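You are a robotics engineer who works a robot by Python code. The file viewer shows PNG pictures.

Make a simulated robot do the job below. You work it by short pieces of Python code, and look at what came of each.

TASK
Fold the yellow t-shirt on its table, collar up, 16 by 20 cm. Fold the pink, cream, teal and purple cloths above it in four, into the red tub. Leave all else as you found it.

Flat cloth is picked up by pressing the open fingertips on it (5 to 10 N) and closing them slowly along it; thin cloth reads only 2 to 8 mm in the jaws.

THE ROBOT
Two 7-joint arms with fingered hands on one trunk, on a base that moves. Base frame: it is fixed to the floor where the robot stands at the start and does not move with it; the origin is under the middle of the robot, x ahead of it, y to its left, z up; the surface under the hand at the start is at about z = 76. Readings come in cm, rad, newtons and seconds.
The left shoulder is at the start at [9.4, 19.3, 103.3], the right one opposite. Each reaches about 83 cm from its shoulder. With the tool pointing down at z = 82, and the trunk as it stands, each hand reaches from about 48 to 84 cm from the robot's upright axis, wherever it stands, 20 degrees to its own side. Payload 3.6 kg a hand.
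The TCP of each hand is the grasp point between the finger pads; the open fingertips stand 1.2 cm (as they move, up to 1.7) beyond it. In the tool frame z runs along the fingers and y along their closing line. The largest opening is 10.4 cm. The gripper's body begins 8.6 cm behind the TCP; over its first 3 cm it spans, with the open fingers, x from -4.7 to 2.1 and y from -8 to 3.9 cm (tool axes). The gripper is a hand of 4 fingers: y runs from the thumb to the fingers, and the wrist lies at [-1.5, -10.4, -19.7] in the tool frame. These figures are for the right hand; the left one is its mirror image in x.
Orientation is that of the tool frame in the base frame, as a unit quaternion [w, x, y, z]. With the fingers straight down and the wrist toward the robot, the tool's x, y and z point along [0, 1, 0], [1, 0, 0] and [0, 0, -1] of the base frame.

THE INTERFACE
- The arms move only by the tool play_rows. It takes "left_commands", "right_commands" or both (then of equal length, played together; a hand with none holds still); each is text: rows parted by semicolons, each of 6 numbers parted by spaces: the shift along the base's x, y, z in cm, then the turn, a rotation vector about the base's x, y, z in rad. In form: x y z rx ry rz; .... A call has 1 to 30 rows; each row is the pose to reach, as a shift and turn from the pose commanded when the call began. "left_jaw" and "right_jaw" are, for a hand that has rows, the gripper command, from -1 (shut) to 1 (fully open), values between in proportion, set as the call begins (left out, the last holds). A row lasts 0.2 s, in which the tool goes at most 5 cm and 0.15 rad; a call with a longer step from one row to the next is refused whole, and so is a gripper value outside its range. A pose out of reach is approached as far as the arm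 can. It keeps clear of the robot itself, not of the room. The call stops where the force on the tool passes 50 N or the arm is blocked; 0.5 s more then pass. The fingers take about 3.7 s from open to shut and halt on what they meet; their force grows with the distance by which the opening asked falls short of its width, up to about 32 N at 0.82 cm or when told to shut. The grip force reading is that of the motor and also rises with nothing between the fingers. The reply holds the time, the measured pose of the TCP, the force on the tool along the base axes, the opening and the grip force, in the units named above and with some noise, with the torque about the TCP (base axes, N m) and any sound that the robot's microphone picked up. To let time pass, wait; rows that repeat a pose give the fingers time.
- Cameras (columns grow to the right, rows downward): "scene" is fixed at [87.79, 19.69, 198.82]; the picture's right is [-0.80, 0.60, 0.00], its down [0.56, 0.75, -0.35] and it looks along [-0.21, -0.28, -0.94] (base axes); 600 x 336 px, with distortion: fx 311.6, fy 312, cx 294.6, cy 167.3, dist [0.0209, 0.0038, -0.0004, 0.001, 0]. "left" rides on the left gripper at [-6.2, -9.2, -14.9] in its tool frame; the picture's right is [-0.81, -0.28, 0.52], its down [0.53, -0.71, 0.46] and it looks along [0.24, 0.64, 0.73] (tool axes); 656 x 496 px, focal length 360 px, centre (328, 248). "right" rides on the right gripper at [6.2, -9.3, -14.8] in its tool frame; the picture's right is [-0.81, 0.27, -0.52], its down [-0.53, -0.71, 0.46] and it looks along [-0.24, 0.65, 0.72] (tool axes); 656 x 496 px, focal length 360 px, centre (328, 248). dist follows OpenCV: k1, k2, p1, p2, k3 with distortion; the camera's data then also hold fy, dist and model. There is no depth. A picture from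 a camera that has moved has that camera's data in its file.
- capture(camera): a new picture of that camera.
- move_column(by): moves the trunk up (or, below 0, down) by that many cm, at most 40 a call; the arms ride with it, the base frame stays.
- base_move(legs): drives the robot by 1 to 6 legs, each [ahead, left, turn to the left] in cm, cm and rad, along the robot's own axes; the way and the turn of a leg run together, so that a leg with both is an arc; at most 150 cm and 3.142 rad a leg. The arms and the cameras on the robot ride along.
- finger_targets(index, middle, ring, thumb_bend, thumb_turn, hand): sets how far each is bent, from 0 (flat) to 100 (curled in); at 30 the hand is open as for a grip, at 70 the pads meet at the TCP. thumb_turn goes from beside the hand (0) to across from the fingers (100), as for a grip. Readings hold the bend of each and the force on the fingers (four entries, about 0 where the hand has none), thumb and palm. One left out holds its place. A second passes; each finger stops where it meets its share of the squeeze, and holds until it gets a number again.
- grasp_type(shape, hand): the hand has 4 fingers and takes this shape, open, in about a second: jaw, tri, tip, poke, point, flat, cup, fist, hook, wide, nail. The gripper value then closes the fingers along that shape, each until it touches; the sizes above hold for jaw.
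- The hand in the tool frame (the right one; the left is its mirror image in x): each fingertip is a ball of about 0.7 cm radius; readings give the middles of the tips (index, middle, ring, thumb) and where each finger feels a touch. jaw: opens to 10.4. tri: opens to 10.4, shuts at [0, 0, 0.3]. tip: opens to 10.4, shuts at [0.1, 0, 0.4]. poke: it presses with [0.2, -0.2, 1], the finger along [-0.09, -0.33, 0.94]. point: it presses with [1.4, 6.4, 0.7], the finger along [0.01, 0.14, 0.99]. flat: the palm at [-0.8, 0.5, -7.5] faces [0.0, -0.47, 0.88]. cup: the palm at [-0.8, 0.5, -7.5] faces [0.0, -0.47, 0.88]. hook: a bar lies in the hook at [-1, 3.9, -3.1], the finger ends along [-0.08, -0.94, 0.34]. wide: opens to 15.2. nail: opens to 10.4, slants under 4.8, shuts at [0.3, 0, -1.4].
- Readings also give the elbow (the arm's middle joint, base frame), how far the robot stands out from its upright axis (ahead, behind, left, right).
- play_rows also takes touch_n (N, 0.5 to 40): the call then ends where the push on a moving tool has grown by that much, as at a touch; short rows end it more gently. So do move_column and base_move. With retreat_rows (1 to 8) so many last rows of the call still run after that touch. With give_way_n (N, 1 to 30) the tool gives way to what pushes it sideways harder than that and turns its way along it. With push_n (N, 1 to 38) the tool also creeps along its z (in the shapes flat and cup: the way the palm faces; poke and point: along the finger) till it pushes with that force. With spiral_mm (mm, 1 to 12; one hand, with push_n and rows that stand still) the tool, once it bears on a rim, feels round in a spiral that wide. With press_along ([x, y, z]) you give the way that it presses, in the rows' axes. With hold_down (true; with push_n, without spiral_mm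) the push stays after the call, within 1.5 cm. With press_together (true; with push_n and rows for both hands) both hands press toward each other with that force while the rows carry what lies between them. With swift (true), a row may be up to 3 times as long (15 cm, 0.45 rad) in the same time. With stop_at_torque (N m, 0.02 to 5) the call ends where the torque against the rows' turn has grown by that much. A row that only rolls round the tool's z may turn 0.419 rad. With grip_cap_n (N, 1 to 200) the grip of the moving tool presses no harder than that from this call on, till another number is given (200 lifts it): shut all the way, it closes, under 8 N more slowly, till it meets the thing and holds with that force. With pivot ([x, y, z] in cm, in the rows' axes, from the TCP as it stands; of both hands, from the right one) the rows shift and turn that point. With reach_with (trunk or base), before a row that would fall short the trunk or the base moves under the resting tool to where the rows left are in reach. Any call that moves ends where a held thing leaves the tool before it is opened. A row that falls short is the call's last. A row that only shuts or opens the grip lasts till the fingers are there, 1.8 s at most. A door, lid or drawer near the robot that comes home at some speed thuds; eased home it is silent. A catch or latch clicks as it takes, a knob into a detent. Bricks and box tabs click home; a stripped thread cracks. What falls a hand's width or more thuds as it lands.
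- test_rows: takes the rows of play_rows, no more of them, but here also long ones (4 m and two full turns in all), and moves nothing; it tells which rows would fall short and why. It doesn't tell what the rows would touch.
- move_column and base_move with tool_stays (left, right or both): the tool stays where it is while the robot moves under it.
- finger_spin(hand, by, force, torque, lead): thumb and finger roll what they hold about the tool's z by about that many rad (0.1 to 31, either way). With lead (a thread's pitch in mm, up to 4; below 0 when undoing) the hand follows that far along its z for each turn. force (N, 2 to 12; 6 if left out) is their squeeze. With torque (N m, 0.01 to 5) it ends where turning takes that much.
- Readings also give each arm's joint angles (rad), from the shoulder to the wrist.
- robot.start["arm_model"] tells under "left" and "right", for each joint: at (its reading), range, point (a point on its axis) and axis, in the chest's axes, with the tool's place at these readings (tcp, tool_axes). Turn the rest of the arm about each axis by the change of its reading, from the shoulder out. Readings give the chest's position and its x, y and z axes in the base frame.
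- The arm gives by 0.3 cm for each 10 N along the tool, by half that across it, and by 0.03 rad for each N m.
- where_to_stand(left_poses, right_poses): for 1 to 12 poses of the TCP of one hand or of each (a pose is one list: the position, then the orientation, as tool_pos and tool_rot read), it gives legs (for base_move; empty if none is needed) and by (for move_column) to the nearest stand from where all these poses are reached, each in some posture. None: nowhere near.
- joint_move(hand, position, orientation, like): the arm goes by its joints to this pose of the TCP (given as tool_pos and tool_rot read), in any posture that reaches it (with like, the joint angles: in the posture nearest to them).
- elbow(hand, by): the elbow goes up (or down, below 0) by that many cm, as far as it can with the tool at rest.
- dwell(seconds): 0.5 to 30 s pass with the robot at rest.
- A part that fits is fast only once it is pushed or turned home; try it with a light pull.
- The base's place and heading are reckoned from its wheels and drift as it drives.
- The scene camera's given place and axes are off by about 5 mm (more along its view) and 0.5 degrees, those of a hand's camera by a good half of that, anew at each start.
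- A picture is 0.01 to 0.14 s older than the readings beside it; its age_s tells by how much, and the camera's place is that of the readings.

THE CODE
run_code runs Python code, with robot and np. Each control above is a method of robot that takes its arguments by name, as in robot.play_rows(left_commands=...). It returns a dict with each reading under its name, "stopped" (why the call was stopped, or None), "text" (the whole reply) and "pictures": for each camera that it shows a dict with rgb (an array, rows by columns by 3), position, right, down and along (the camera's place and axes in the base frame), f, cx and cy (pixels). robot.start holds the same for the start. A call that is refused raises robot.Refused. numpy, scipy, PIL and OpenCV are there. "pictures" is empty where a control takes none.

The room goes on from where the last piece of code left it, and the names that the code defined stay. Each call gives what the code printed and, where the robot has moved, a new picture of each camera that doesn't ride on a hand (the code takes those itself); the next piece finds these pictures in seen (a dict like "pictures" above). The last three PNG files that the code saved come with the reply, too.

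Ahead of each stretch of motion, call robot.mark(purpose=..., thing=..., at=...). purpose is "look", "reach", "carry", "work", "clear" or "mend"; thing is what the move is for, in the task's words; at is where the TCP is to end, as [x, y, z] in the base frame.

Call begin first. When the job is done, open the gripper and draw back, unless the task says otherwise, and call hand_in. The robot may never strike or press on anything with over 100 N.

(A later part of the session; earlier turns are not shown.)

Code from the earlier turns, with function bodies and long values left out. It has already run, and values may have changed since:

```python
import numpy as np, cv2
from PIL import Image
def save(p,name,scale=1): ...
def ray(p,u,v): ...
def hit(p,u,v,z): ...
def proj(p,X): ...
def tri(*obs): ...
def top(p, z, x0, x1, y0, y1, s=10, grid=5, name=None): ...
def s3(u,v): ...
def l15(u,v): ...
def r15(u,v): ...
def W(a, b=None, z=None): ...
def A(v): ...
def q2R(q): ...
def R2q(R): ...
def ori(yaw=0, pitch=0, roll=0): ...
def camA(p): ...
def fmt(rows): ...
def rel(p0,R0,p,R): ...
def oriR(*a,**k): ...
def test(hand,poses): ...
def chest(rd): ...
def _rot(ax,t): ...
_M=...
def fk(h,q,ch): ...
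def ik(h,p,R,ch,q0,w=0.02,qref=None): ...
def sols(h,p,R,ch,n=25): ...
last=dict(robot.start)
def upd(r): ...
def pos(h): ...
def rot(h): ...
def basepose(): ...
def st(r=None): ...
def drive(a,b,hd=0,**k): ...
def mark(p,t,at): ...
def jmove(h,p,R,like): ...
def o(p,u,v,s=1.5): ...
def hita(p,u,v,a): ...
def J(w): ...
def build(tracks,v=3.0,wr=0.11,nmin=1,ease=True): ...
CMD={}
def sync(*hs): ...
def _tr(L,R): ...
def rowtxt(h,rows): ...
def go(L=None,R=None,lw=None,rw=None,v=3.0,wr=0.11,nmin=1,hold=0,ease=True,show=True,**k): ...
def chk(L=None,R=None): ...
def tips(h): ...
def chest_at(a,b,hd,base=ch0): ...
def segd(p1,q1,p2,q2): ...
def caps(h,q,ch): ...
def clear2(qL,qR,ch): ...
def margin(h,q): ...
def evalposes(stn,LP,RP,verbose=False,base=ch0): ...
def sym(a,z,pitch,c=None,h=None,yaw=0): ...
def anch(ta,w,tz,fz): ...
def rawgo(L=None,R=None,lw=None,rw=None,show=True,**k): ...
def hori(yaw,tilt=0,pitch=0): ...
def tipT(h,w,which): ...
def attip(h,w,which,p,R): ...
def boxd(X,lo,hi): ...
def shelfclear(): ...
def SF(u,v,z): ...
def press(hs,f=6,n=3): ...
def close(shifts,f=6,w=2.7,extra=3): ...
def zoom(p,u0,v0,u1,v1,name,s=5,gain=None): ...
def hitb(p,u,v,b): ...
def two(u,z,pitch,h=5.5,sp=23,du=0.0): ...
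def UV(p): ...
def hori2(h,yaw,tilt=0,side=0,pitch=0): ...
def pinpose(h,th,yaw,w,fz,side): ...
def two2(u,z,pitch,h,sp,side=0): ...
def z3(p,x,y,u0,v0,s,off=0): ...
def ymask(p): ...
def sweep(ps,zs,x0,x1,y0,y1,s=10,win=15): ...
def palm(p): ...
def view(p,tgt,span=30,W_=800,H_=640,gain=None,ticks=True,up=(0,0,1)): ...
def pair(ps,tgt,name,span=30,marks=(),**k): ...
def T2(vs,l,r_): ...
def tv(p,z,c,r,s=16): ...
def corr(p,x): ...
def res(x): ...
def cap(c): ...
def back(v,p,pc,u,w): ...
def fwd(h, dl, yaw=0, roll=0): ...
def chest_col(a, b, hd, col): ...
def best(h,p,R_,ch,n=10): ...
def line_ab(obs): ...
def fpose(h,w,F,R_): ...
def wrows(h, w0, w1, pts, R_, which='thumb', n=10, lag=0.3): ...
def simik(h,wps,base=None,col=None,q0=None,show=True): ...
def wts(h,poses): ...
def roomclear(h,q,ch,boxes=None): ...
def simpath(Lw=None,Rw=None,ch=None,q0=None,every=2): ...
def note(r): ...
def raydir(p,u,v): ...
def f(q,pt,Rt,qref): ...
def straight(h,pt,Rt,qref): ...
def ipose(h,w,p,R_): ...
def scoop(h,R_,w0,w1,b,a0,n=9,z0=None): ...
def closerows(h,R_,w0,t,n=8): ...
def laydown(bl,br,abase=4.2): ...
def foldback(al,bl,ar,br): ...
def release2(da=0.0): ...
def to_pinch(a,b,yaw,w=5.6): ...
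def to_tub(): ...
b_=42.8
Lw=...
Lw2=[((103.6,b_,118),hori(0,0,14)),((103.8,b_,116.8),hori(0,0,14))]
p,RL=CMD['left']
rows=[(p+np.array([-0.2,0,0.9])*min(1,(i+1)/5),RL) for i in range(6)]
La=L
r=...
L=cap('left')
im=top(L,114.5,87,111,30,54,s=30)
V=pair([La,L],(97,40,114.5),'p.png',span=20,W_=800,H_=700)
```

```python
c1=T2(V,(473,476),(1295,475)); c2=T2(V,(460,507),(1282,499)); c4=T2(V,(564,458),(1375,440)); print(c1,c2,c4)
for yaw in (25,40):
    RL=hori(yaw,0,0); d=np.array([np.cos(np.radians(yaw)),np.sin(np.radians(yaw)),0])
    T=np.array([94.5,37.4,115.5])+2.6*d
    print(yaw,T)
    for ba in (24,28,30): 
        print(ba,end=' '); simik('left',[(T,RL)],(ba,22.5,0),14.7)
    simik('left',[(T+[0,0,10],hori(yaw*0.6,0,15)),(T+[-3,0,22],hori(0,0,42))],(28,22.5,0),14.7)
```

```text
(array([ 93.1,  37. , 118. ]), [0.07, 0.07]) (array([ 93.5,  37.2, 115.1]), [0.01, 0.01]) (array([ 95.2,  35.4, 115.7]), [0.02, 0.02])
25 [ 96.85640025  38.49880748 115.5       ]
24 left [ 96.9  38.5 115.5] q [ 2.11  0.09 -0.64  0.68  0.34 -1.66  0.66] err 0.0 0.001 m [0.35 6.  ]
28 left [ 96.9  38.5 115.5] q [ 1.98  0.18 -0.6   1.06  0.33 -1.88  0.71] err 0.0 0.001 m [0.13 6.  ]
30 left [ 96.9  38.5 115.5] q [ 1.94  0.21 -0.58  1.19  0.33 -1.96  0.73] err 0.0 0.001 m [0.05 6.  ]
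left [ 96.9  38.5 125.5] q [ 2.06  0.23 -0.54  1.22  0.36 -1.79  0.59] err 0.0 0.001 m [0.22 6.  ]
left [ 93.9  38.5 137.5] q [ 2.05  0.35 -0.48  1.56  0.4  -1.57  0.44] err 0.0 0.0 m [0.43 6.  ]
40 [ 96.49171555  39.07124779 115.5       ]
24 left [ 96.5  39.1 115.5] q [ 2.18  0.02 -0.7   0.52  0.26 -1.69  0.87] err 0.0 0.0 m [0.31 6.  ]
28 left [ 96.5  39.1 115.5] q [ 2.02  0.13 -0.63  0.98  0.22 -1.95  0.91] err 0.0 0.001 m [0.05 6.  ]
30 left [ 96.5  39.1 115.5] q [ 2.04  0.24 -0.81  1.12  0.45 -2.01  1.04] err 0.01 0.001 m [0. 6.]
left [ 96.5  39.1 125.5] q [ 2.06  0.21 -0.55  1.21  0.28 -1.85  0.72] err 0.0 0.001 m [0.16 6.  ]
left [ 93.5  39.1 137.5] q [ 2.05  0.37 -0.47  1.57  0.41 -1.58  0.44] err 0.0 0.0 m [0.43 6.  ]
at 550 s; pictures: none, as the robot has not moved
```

```python
ps=cap('scene'); pl=cap('left'); pr=cap('right')
save(ps,'s.png',2); save(pl,'l.png',1.5); save(pr,'r.png',1.5)
print(last['text'])
```

```text
t: 550.2
left_tool_pos: [89.63, 54.02, 127.06]
left_tool_rot: [0.036, 0.664, 0.746, 0.039]
left_wrist_force: [0.1, 0.2, 0.5]
left_torque: [-0.03, 0.05, -0.03]
left_width: 2.81
left_grip_force: 0.1
left_shape: jaw
left_bend: [59.0, 59.0, 59.0, 59.0, 100.0]
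left_finger forces: [0.1, 0.0, 0.1, 0.1, 0.0, 0.1]
left_fingertips: [[-0.57, 2.06, 0.38], [1.13, 2.05, 0.36], [2.65, 2.15, 0.05], [0.01, -2.24, 0.35]]
left_joint angles: [2.339, 0.175, -0.532, 0.543, 0.557, -1.562, 0.103]
left_elbow: [54.2, 52.8, 127.9]
right_tool_pos: [79.84, 22.2, 122.99]
right_tool_rot: [0.151, 0.391, 0.847, 0.327]
right_wrist_force: [-0.4, 0.3, 0.7]
right_torque: [-0.1, 0.03, -0.05]
right_width: 3.1
right_grip_force: 0.2
right_shape: jaw
right_bend: [59.0, 58.0, 58.0, 58.0, 100.0]
right_finger forces: [0.0, 0.1, 0.0, 0.0, 0.0, 0.1]
right_fingertips: [[0.61, 2.21, 0.38], [-1.08, 2.21, 0.39], [-2.81, 2.26, 0.02], [0.05, -2.34, 0.27]]
right_joint angles: [1.883, 0.951, -0.869, 2.028, 1.065, -0.881, 0.574]
right_elbow: [53.7, -14.4, 115.3]
left joints allow a turn about the tool's z of: [0.175, -0.524]
trunk travel left (down, up): [-40.3, 13.3]
robot x, y, heading: [21.07, 25.23, 0.128]
stands out: [77.0, 26.0, 30.0, 51.0]
chest position: [26.54, 25.8, 117.9]
chest axes: [[0.8755, 0.1132, -0.4698], [-0.1283, 0.9917, 0.0], [0.4659, 0.0602, 0.8828]]
stops so far: 1
at 550 s; pictures: s.png, l.png, r.png
```

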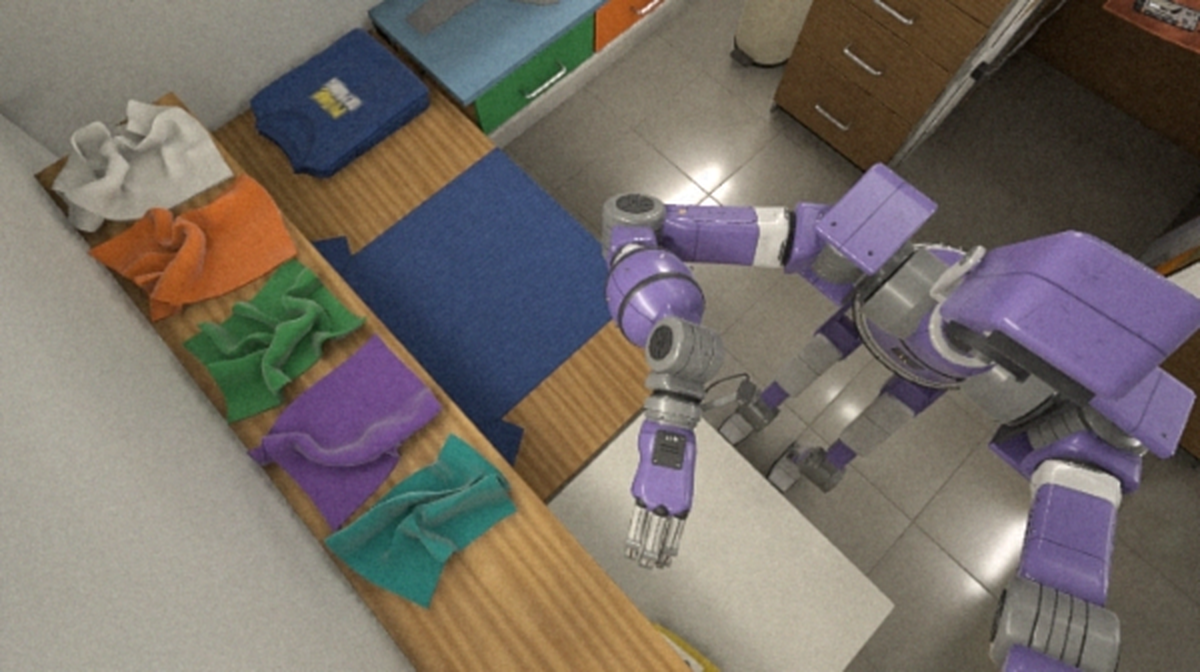

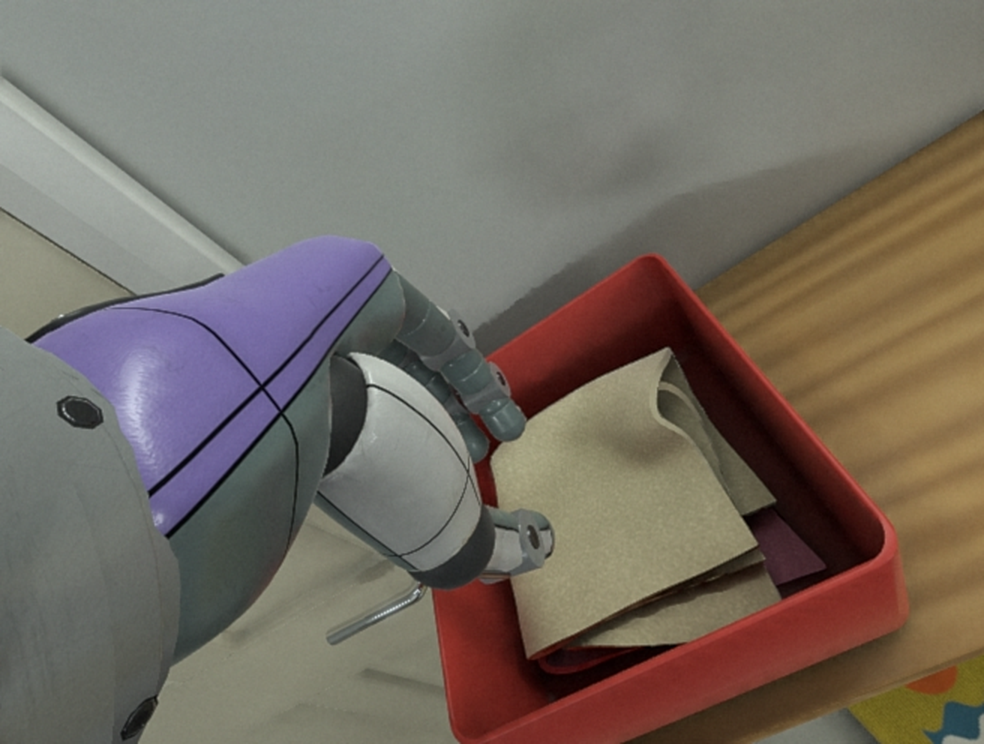

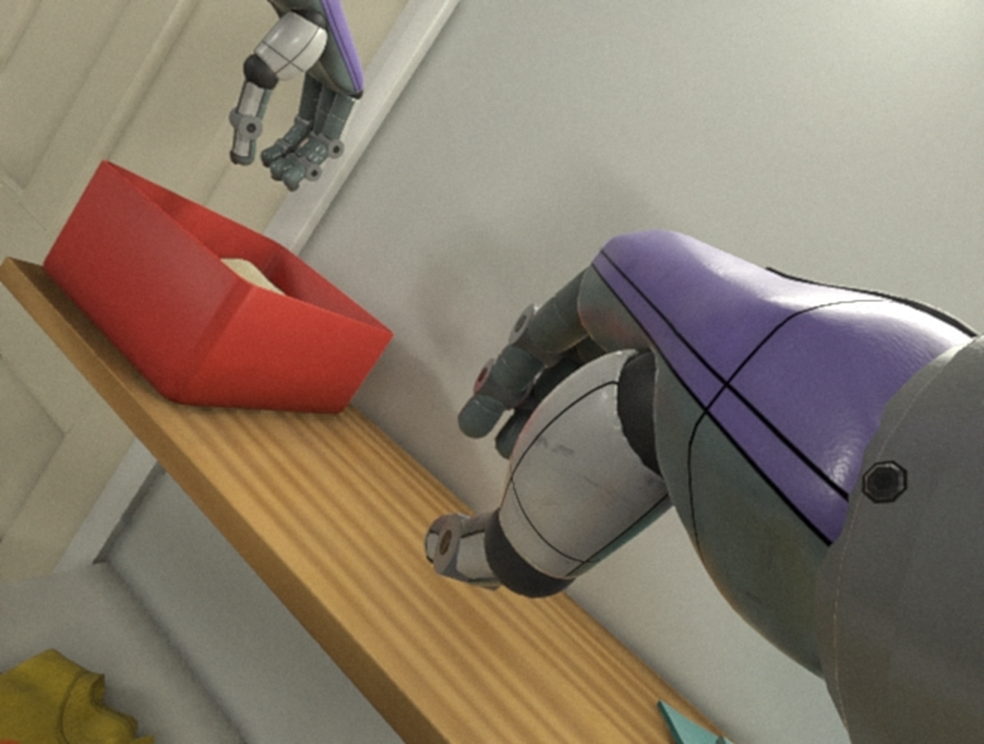

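```python
print(hit(pl,504.7,365.3,115.5), hit(pl,510,372,115.1))
sync()
RL=hori(40,0,0)
mark('mend','cream cloth',(96.5,39.1,116))
Lw=[((96.2,40.2,122.5),hori(30,0,2)),((96.5,39.1,118.3),RL)]
r=chk(Lw,None); simpath(Lw,None,every=3)
if 'every row' in r['text']:
    r=go(Lw,None,lw=3.5,v=2,wr=0.12); note(r); print(tips('left').round(1))
    p2=cap('left'); save(p2,'l.png',1.5)
    V=pair([pl,p2],(95,38.5,115.3),'p.png',span=18)
```

```text
[ 93.82194941  37.23558928 115.5       ] [ 93.45007485  37.18867999 115.1       ]
left hand would fall short: row 2 (row 2: the arm is stretched; short by 3.1 cm and 0.122 rad; no clear posture reaches the last pose from here; it does with the base 10.0 cm ahead and 0.0 to the left; it does with the tool turned by [0.017, -0.262, 0.0] rad about the base axes; with reach_with the robot looks for a place from which the rows are in reach)
left [ 96.  43. 127.] [ 2.35  0.16 -0.54  0.53  0.54 -1.56  0.15] 0.0 0.0 (5.1, 'tub', 3)
left [ 96.  41. 125.] [ 2.36  0.07 -0.63  0.43  0.4  -1.58  0.46] 0.0 0.0 (2.8, 'tub', 3)
left [ 96.  39. 120.] [ 2.37 -0.07 -0.7   0.19  0.3  -1.54  0.76] 0.1 0.02 (-2.4, 'tub', 3)
left [ 96.  39. 118.] [ 2.35 -0.08 -0.71  0.19  0.29 -1.55  0.81] 0.1 0.02 (-3.0, 'tub', 3)
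at 550 s; pictures: scene
```

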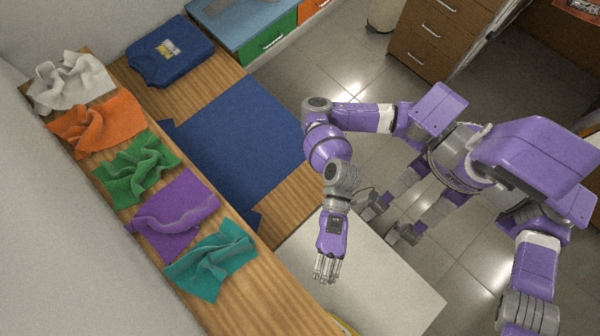

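```python
print(_M['left']['rg'])
for pit in (0,4,8,12):
    for yaw in (30,40):
        print(pit,yaw,end=' '); r=chk([((96.2,40.2,122.5),hori(30,0,pit+2)),((96.5,39.1,116),hori(yaw,0,pit))],None)
for ba in (24,25.5,27,28):
    for col in (14.7,10,6):
        print(ba,col,end=' '); simik('left',[(np.array((96.5,39.1,115.5)),hori(40,0,2))],base=(ba,22.5,0),col=col)
```

```text
[[-1.15192  2.96706]
 [-0.40143  2.56563]
 [-2.56563  2.56563]
 [ 0.03491  2.51327]
 [-2.86234  2.86234]
 [-2.00713  2.00713]
 [-3.00197  3.00197]]
0 30 every row is in reach
0 40 every row is in reach
4 30 every row is in reach
4 40 every row is in reach
8 30 every row is in reach
8 40 every row is in reach
12 30 every row is in reach
12 40 every row is in reach
24 14.7 left [ 96.5  39.1 115.5] q [ 2.13  0.05 -0.68  0.65  0.24 -1.73  0.9 ] err 0.0 0.001 m [0.28 6.  ]
24 10 left [ 96.5  39.1 115.5] q [ 2.32  0.01 -0.69  0.47  0.26 -1.7   0.85] err 0.0 0.0 m [0.31 6.  ]
24 6 left [ 96.5  39.1 115.5] q [ 2.52 -0.07 -0.72  0.2   0.31 -1.6   0.79] err 0.09 0.019 m [0.17 4.  ]
25.5 14.7 left [ 96.5  39.1 115.5] q [ 2.06  0.1  -0.66  0.82  0.22 -1.83  0.91] err 0.0 0.001 m [0.18 6.  ]
25.5 10 left [ 96.5  39.1 115.5] q [ 2.23  0.07 -0.66  0.7   0.24 -1.83  0.87] err 0.0 0.001 m [0.18 6.  ]
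25.5 6 left [ 96.5  39.1 115.5] q [ 2.4   0.02 -0.68  0.52  0.27 -1.8   0.83] err 0.0 0.0 m [0.21 6.  ]
27 14.7 left [ 96.5  39.1 115.5] q [ 2.02  0.13 -0.63  0.96  0.21 -1.91  0.92] err 0.0 0.001 m [0.1 6. ]
27 10 left [ 96.5  39.1 115.5] q [ 2.18  0.1  -0.64  0.86  0.23 -1.92  0.88] err 0.0 0.001 m [0.08 6.  ]
27 6 left [ 96.5  39.1 115.5] q [ 2.33  0.07 -0.65  0.73  0.24 -1.91  0.85] err 0.0 0.001 m [0.09 6.  ]
28 14.7 left [ 96.5  39.1 115.5] q [ 1.99  0.14 -0.62  1.04  0.2  -1.96  0.92] err 0.0 0.001 m [0.05 6.  ]
28 10 left [ 96.5  39.1 115.5] q [ 2.15  0.12 -0.62  0.95  0.22 -1.98  0.89] err 0.0 0.001 m [0.03 6.  ]
28 6 left [ 96.5  39.1 115.5] q [ 2.3   0.09 -0.63  0.83  0.24 -1.97  0.85] err 0.0 0.001 m [0.03 6.  ]
at 550 s; pictures: scene
```

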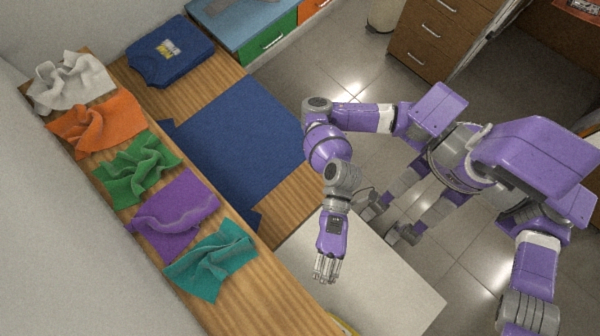

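```python
RL=hori(38,0,5)
Lw=[((96.0,40.2,122.5),hori(28,0,6)),((96.3,39.0,118.0),RL)]
r=chk(Lw,None)
if 'every row' in r['text']:
    r=go(Lw,None,lw=3.5,v=2,wr=0.12); note(r); print(tips('left').round(1))
    p2=cap('left'); save(p2,'l.png',1.5)
    V=pair([pl,p2],(95,38.5,115.3),'p.png',span=18)
```

```text
every row is in reach
t 552.5 base [23.94 22.53  0.01] trunk [-40.3, 13.3]
  left [ 96.31  39.03 117.95] F [0.5 0.3 0.2] w 3.43 g 0.1 ff [0.1, 0.1, 0.0, 0.1, 0.1, 0.1] q [ 2.15  0.06 -0.66  0.69  0.23 -1.72  0.87] el [ 62.  42. 122.]
  right [ 81.95  12.5  123.  ] F [-0.2  0.4  0.8] w 3.1 g 0.0 ff [0.1, 0.0, 0.0, 0.0, 0.0, 0.0] q [ 1.88  0.95 -0.87  2.03  1.06 -0.88  0.57] el [ 52. -21. 115.]
NOTE: ["left joints allow a turn about the tool's z of: [1.222, -0.175]"]
[[ 98.7  40.1 117.8]
 [ 97.5  41.4 117.7]
 [ 96.6  42.7 118. ]
 [ 94.4  37.4 117.5]]
at 552 s; pictures: scene, l.png, p.png
```

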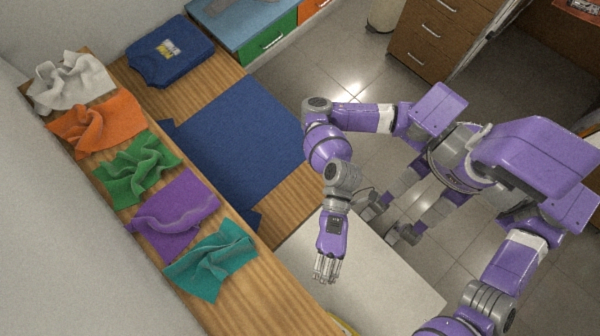

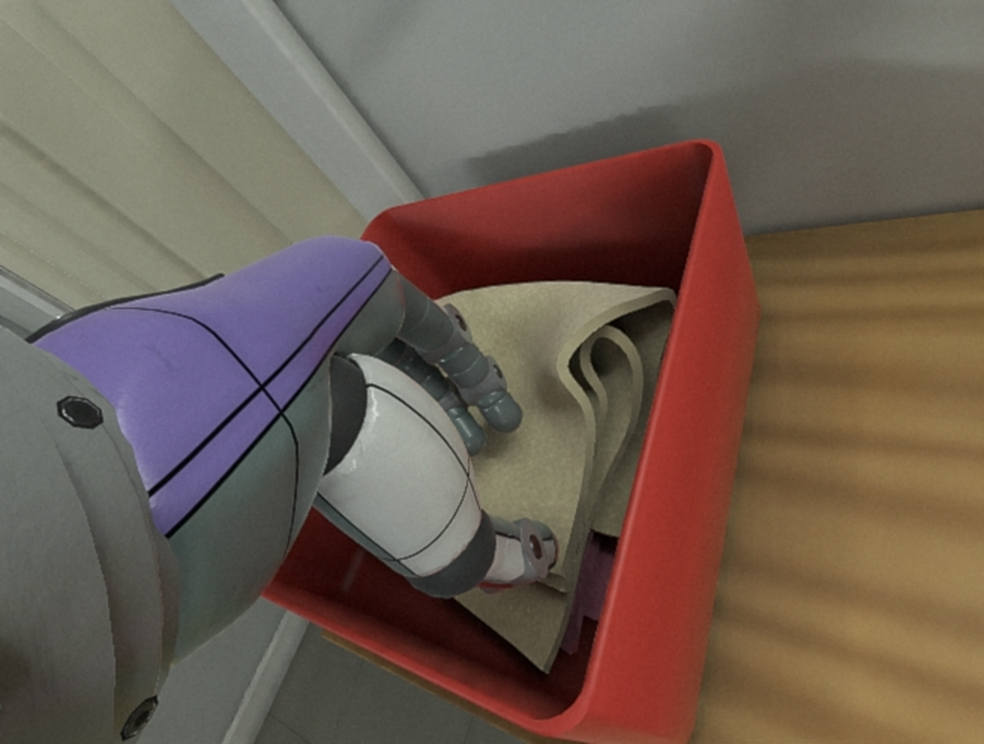

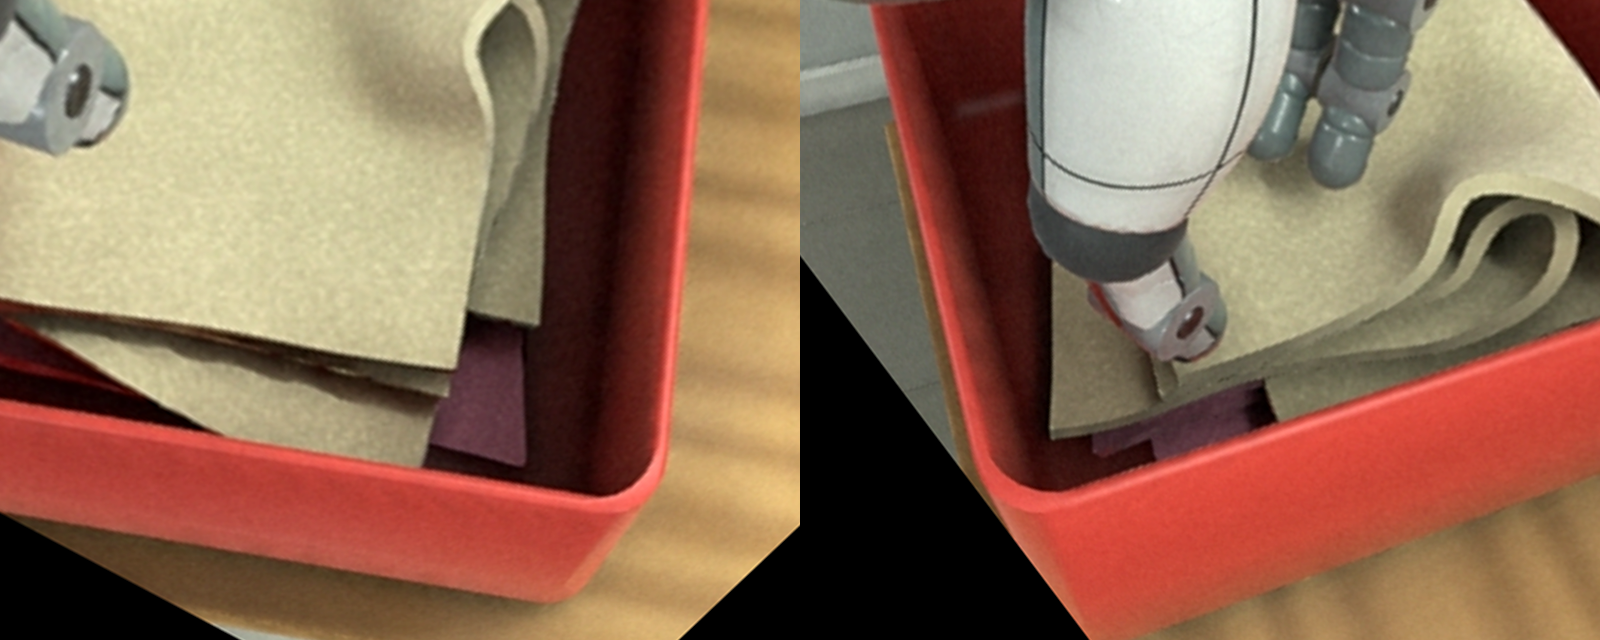

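```python
print(T2(V,(458,368),(1178,375)),T2(V,(447,393),(1162,396)),T2(V,(540,322),(1274,412)))
V=pair([pl,p2],(94,37.3,115.3),'p.png',span=7)
```

```text
(array([ 94. ,  37.1, 115.8]), [0.06, 0.06]) (array([ 93.6,  37.2, 114.8]), [0.02, 0.02]) (array([ 95.4,  35.5, 115.9]), [0.19, 0.19])
at 552 s; pictures: p.png
```

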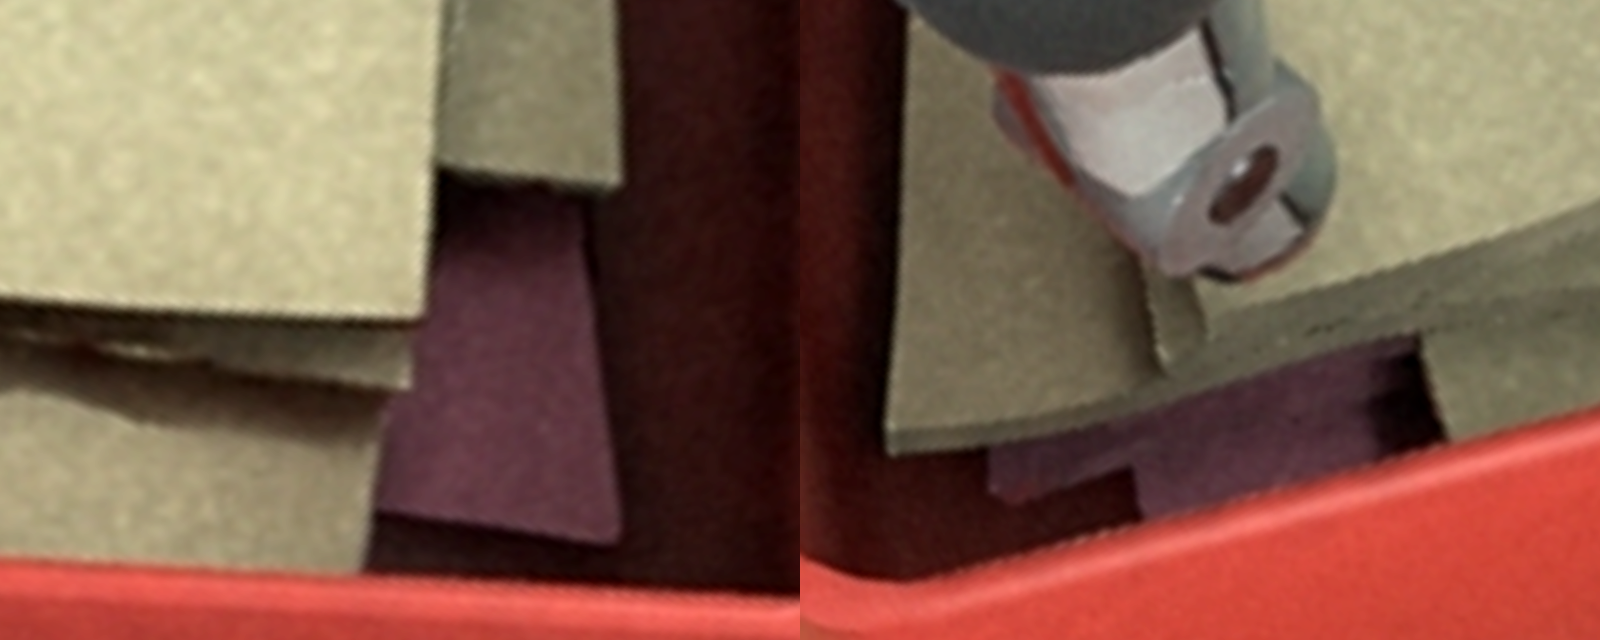

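```python
RL=hori(38,0,3)
r=go([((96.5,39.2,116.8),RL)],None,v=0.7,show=False)
r=press(['left'],3); st(r); print(tips('left').round(1))
p3=cap('left'); save(p3,'l.png',1.5)
```

```text
t 555.9 base [23.94 22.53  0.01] trunk [-40.3, 13.3]
  left [ 96.49  39.31 116.01] F [-0.1  0.   1.2] w 3.44 g 0.1 ff [0.0, 0.0, 0.0, 0.0, 0.1, 0.1] q [ 2.13  0.05 -0.66  0.65  0.23 -1.7   0.86] el [ 62.  42. 122.]
  right [ 81.92  12.49 123.  ] F [-0.2  0.4  0.4] w 3.1 g 0.0 ff [0.0, 0.0, 0.0, 0.1, 0.1, 0.0] q [ 1.88  0.95 -0.87  2.03  1.06 -0.88  0.57] el [ 52. -21. 115.]
[[ 98.9  40.4 115.8]
 [ 97.6  41.7 115.7]
 [ 96.8  42.9 116.1]
 [ 94.6  37.8 115.6]]
at 556 s; pictures: scene, l.png
```

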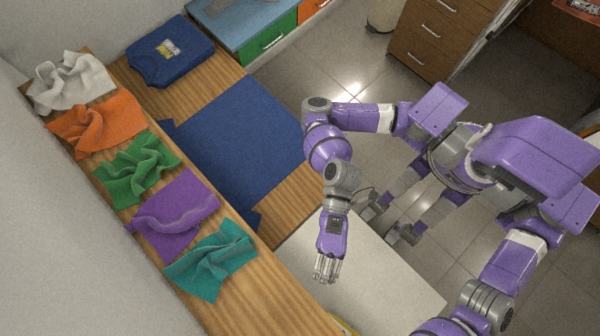

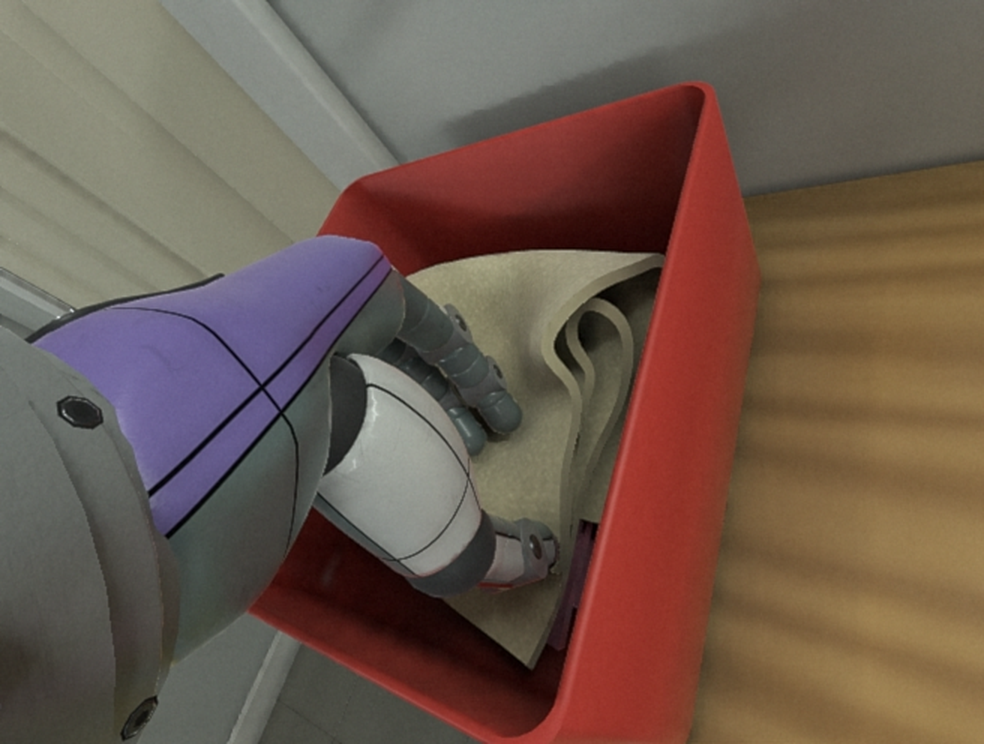

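```python
r=go([CMD['left']],None,hold=3,push_n=3.5,show=False); st(r)
p,R=CMD['left']; d=-A(R.apply([0,1,0]))*0.8; d[2]=0
r=rawgo([(p+d*min(1,(i+1)/6),R) for i in range(8)],None,lw=0,push_n=3,grip_cap_n=8); print(last['left_fingertips'])
p3=cap('left'); save(p3,'l.png',1.5)
```

```text
t 557.1 base [23.94 22.53  0.01] trunk [-40.3, 13.3]
  left [ 96.49  39.28 115.74] F [0.  0.4 1.6] w 3.46 g 0.1 ff [0.0, 0.0, 0.1, 0.0, 0.0, 0.0] q [ 2.12  0.05 -0.66  0.66  0.23 -1.71  0.87] el [ 62.  42. 121.]
  right [ 81.92  12.49 123.  ] F [-0.2  0.4  0.5] w 3.1 g 0.0 ff [0.0, 0.0, 0.1, 0.0, 0.0, 0.0] q [ 1.88  0.95 -0.87  2.03  1.06 -0.88  0.57] el [ 52. -21. 115.]
t 559.2 base [23.94 22.53  0.01] trunk [-40.3, 13.3]
  left [ 95.91  38.79 115.53] F [0.6 0.9 1.9] w 0.0 g 8.2 ff [0.0, 0.1, 0.1, 0.0, 0.1, 0.0] q [ 2.1   0.06 -0.66  0.73  0.22 -1.75  0.88] el [ 62.  42. 120.]
  right [ 81.92  12.48 123.  ] F [-0.2  0.4  0.7] w 3.1 g 0.0 ff [0.1, 0.1, 0.1, 0.1, 0.1, 0.0] q [ 1.88  0.95 -0.87  2.03  1.06 -0.88  0.57] el [ 52. -21. 115.]
[[-0.67, 0.21, 0.42], [1.09, 0.03, 0.48], [2.7, 0.0, -0.01], [0.07, -0.54, 0.4]]
at 559 s; pictures: scene, l.png
```

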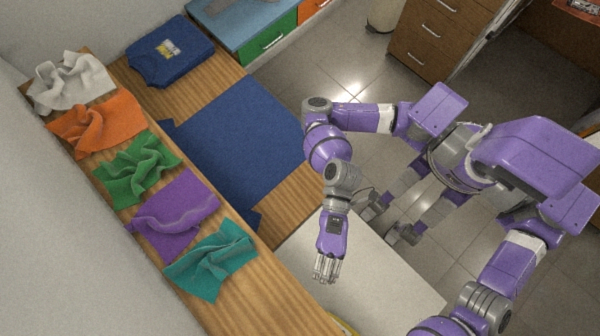

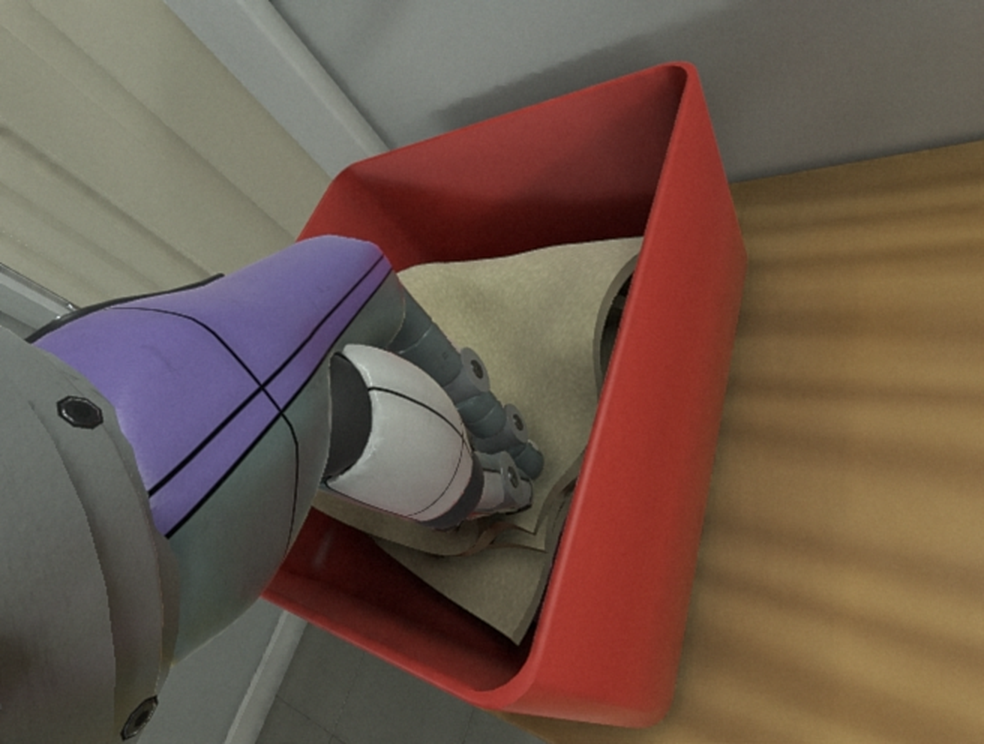

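```python
p,R=CMD['left']
r=go([p+[0,0.3,3.2]],None,v=1.0); print(last['left_fingertips'])
p4=cap('left'); save(p4,'l.png',1.5)
V=pair([p3,p4],(95,38.5,116),'p.png',span=14)
```

```text
t 561.1 base [23.94 22.53  0.01] trunk [-40.3, 13.3]
  left [ 95.9   39.04 118.72] F [0.5 0.2 0.1] w 0.0 g 3.1 ff [0.0, 0.0, 0.1, 0.0, 0.0, 0.1] q [ 2.2   0.03 -0.65  0.59  0.23 -1.72  0.84] el [ 62.  41. 124.]
  right [ 81.93  12.49 123.  ] F [-0.4  0.3  0.7] w 3.1 g 0.0 ff [0.0, 0.0, 0.0, 0.0, 0.0, 0.0] q [ 1.88  0.95 -0.87  2.03  1.06 -0.88  0.57] el [ 52. -21. 115.]
[[-0.66, 0.44, 0.46], [1.12, 0.34, 0.41], [2.78, 0.27, 0.06], [0.08, -0.5, 0.32]]
at 562 s; pictures: scene, l.png, p.png
```

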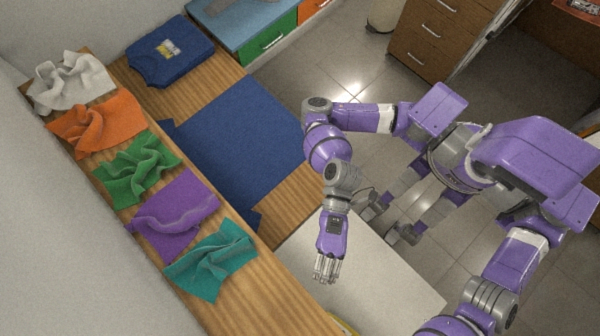

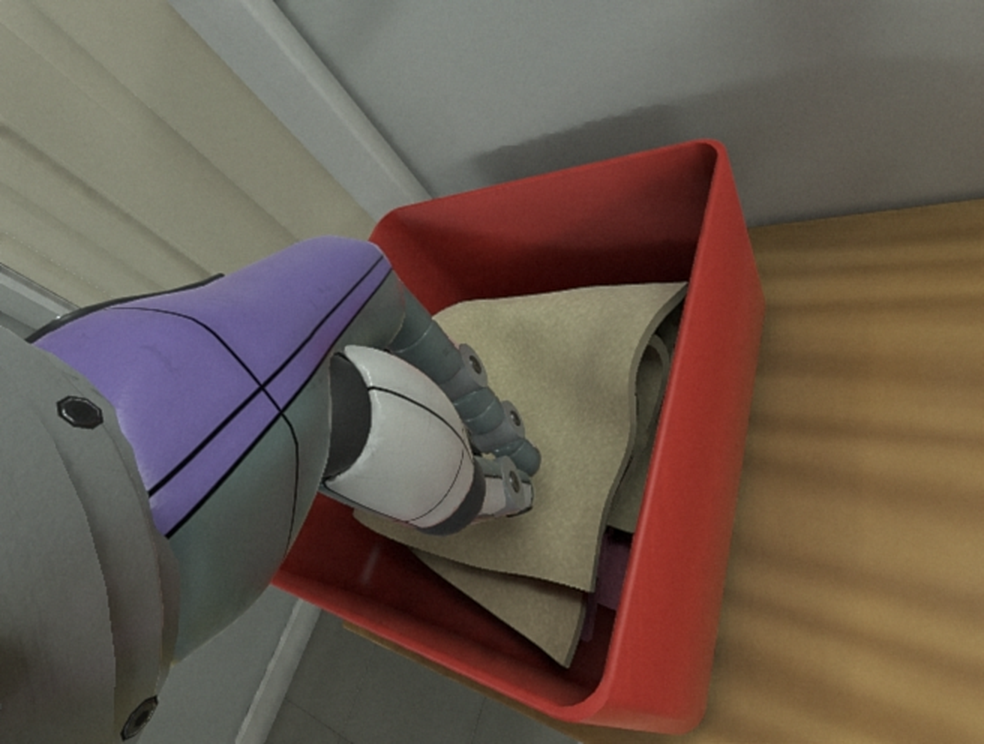

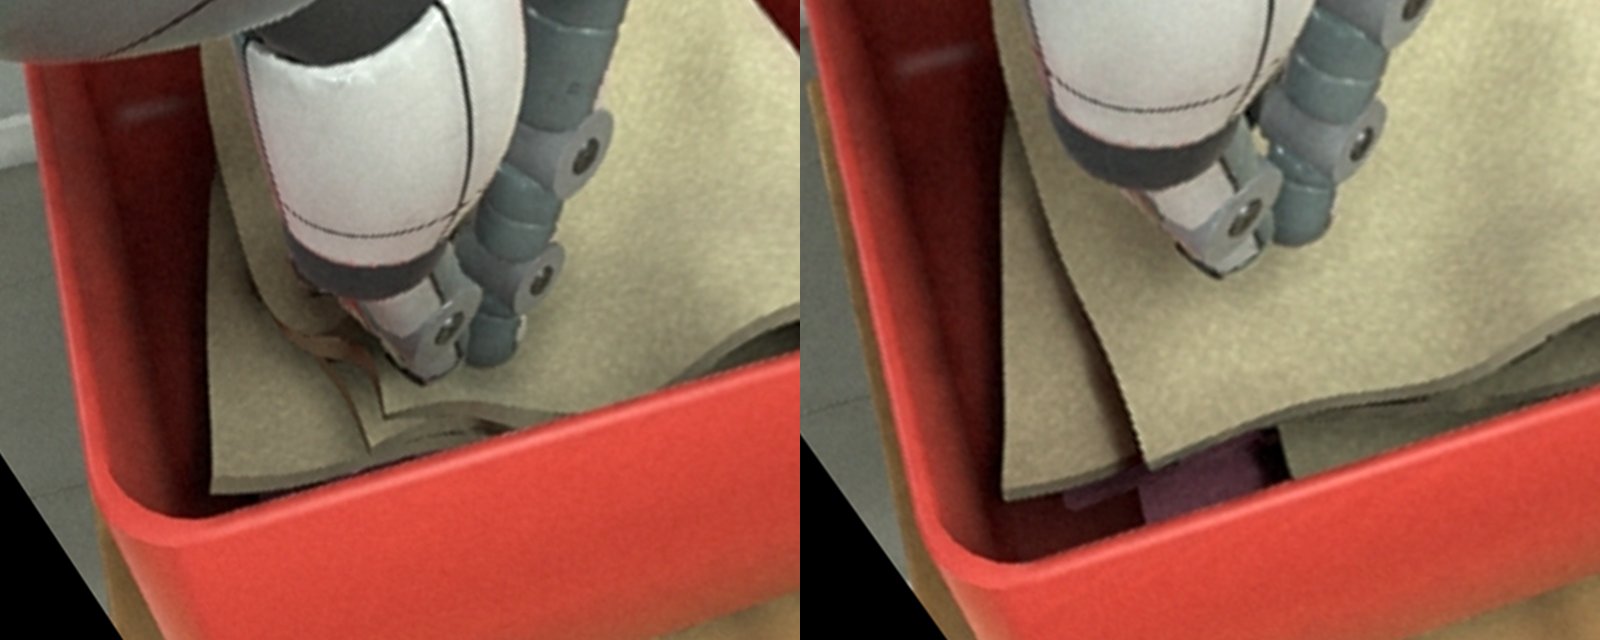

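```python
for z in (115.2,115.7,116.2): print(hit(p4,592/1.5,590/1.5,z).round(1), hit(p4,569/1.5,666/1.5,z-1.2).round(1))
zoom(p4,300,300,460,470,'z.png',s=5)
for w in (0,2,4,5.2,6): print(w,tipT('left',w,'thumb').round(2),tipT('left',w,'idx').round(2))
```

```text
[ 93.4  36.5 115.2] [ 90.9  37.2 114. ]
[ 93.4  36.2 115.7] [ 90.9  37.  114.5]
[ 93.3  36.  116.2] [ 91.   36.7 115. ]
0 [ 0.  -0.8  0.3] [-0.6   0.67  0.37]
2 [ 0.  -1.8  0.3] [-0.6   1.67  0.37]
4 [ 0.  -2.8  0.3] [-0.6   2.67  0.37]
5.2 [ 0.  -3.4  0.3] [-0.6   3.27  0.37]
6 [ 0.  -3.8  0.3] [-0.6   3.67  0.37]
at 562 s; pictures: z.png
```

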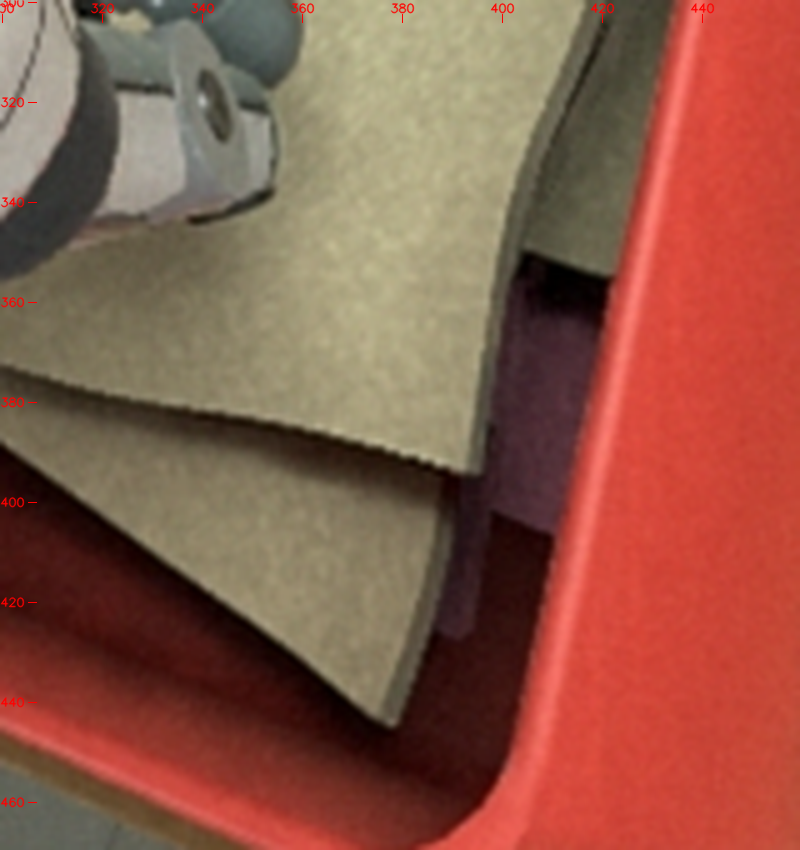

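```python
RL=hori(40,0,5)
w=5.4
a1=attip('left',w,'thumb',(94.1,37.0,117.6),RL); a2=attip('left',w,'thumb',(94.1,37.0,115.2),RL)
print(a1[0],a2[0])
r=chk([a1,a2],None)
if 'every row' in r['text']:
    r=go([a1],None,lw=w,v=0.3,nmin=9,show=False); print(last['left_width'])
    r=go([a2],None,v=1.0,show=False)
    r=go([CMD['left']],None,hold=4,push_n=5); print(tips('left').round(1))
    p5=cap('left'); save(p5,'l.png',1.5)
```

```text
[ 96.74480622  39.24975663 118.13253651] [ 96.74480622  39.24975663 115.73253651]
every row is in reach
5.33
t 567.3 base [23.94 22.53  0.01] trunk [-40.3, 13.3]
  left [ 96.74  39.24 115.35] F [-0.   0.8  2.7] w 5.38 g 0.0 ff [0.1, 0.1, 0.0, 0.0, 0.1, 0.0] q [ 2.09  0.06 -0.66  0.72  0.2  -1.71  0.92] el [ 62.  42. 120.]
  right [ 81.91  12.49 123.  ] F [-0.2  0.5  0.8] w 3.1 g 0.0 ff [0.1, 0.1, 0.1, 0.1, 0.1, 0.0] q [ 1.88  0.95 -0.87  2.03  1.06 -0.88  0.57] el [ 52. -21. 115.]
[[ 99.7  41.  115.3]
 [ 98.7  42.2 115.1]
 [ 97.7  43.5 115.5]
 [ 94.   37.  114.8]]
at 567 s; pictures: scene, l.png
```

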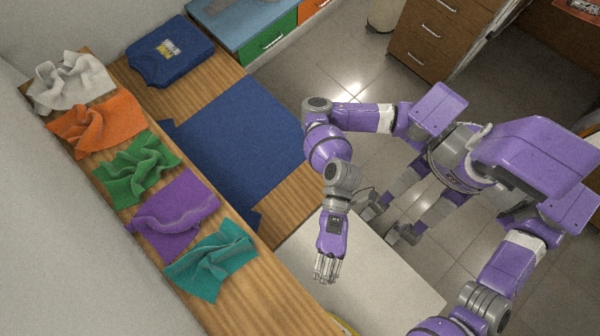

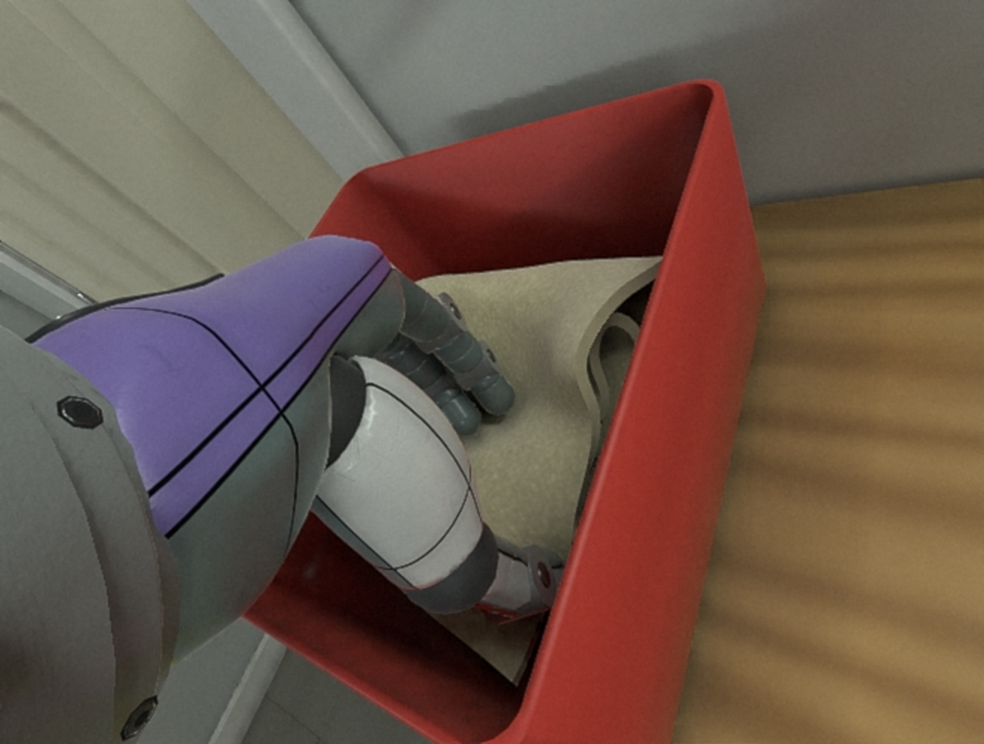

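```python
p,R=CMD['left']; d=A(R.apply([0,1,0])); d[2]=0; d/=np.linalg.norm(d)
rows=[(p+d*1.9*min(1,(i+0.7)/9.5)+np.array([0,0,-0.35*min(1,(i+1)/5)]),R) for i in range(13)]
r=rawgo(rows,None,lw=0,grip_cap_n=10); print(last['left_fingertips'])
p6=cap('left'); save(p6,'l.png',1.5)
```

```text
t 570.1 base [23.94 22.53  0.01] trunk [-40.3, 13.3]
  left [ 98.22  40.48 115.17] F [2.  0.4 5.5] w 1.36 g 9.8 ff [0.1, 0.1, 0.1, 0.0, 0.1, 0.0] q [ 2.14  0.04 -0.65  0.55  0.19 -1.6   0.88] el [ 62.  41. 122.]
  right [ 81.91  12.47 123.  ] F [-0.3  0.5  0.5] w 3.1 g 0.1 ff [0.2, 0.0, 0.1, 0.1, 0.0, 0.0] q [ 1.88  0.95 -0.87  2.03  1.06 -0.88  0.57] el [ 52. -21. 115.]
[[-0.59, 1.23, 0.47], [1.06, 1.21, 0.45], [2.82, 0.68, 0.09], [0.02, -1.85, 0.35]]
at 570 s; pictures: scene, l.png
```

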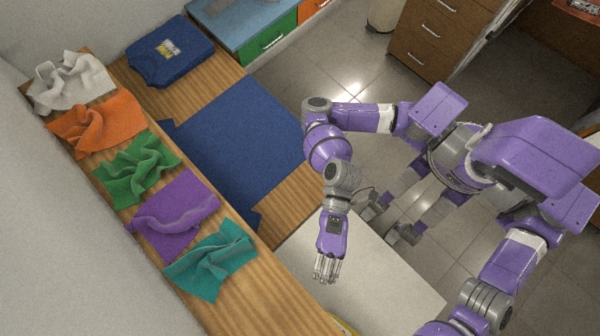

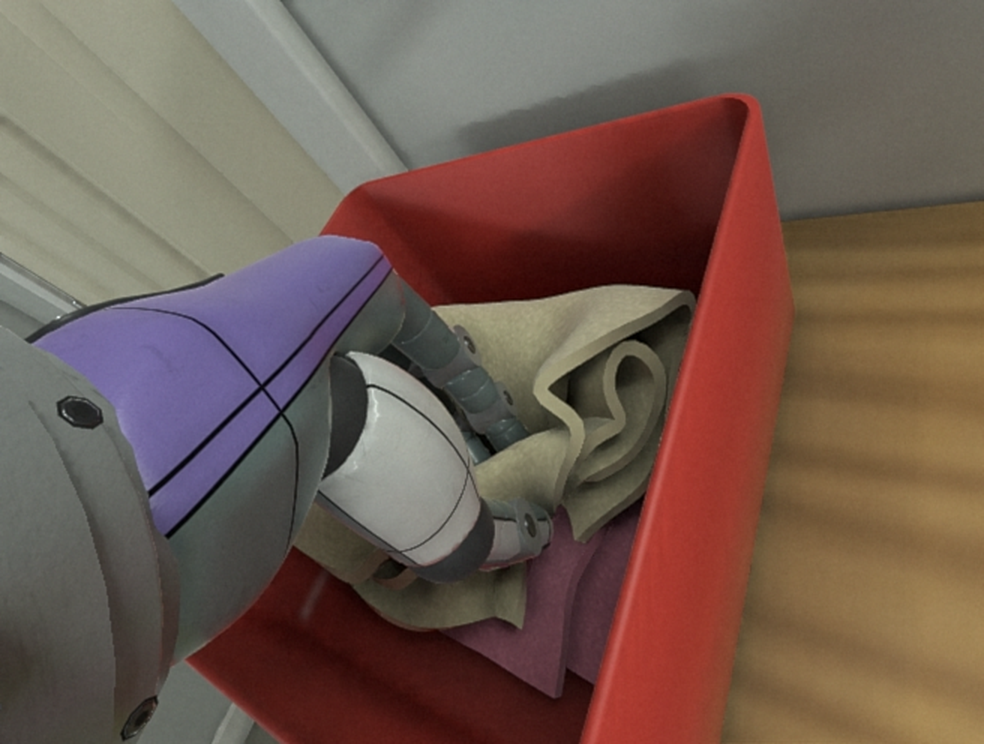

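```python
p,R=CMD['left']
r=go([(p+[-0.3,0.2,4.0],hori(38,0,8))],None,v=1.0); print(last['left_fingertips'])
p7=cap('left'); save(p7,'l.png',1.5)
V=pair([p6,p7],(96,39,115),'p.png',span=16)
```

```text
t 572.1 base [23.94 22.53  0.01] trunk [-40.3, 13.3]
  left [ 97.93  40.65 118.88] F [0.5 0.1 0.2] w 1.34 g 10.1 ff [0.0, 0.0, 0.0, 0.1, 0.0, 0.1] q [ 2.19  0.05 -0.63  0.57  0.2  -1.61  0.84] el [ 62.  42. 123.]
  right [ 81.94  12.49 123.  ] F [-0.2  0.3  0.7] w 3.1 g 0.1 ff [0.0, 0.1, 0.1, 0.0, 0.1, 0.0] q [ 1.88  0.95 -0.87  2.03  1.06 -0.88  0.57] el [ 52. -21. 115.]
[[-0.59, 1.23, 0.47], [1.06, 1.21, 0.45], [2.71, 0.72, 0.1], [0.0, -1.78, 0.31]]
at 572 s; pictures: scene, l.png, p.png
```

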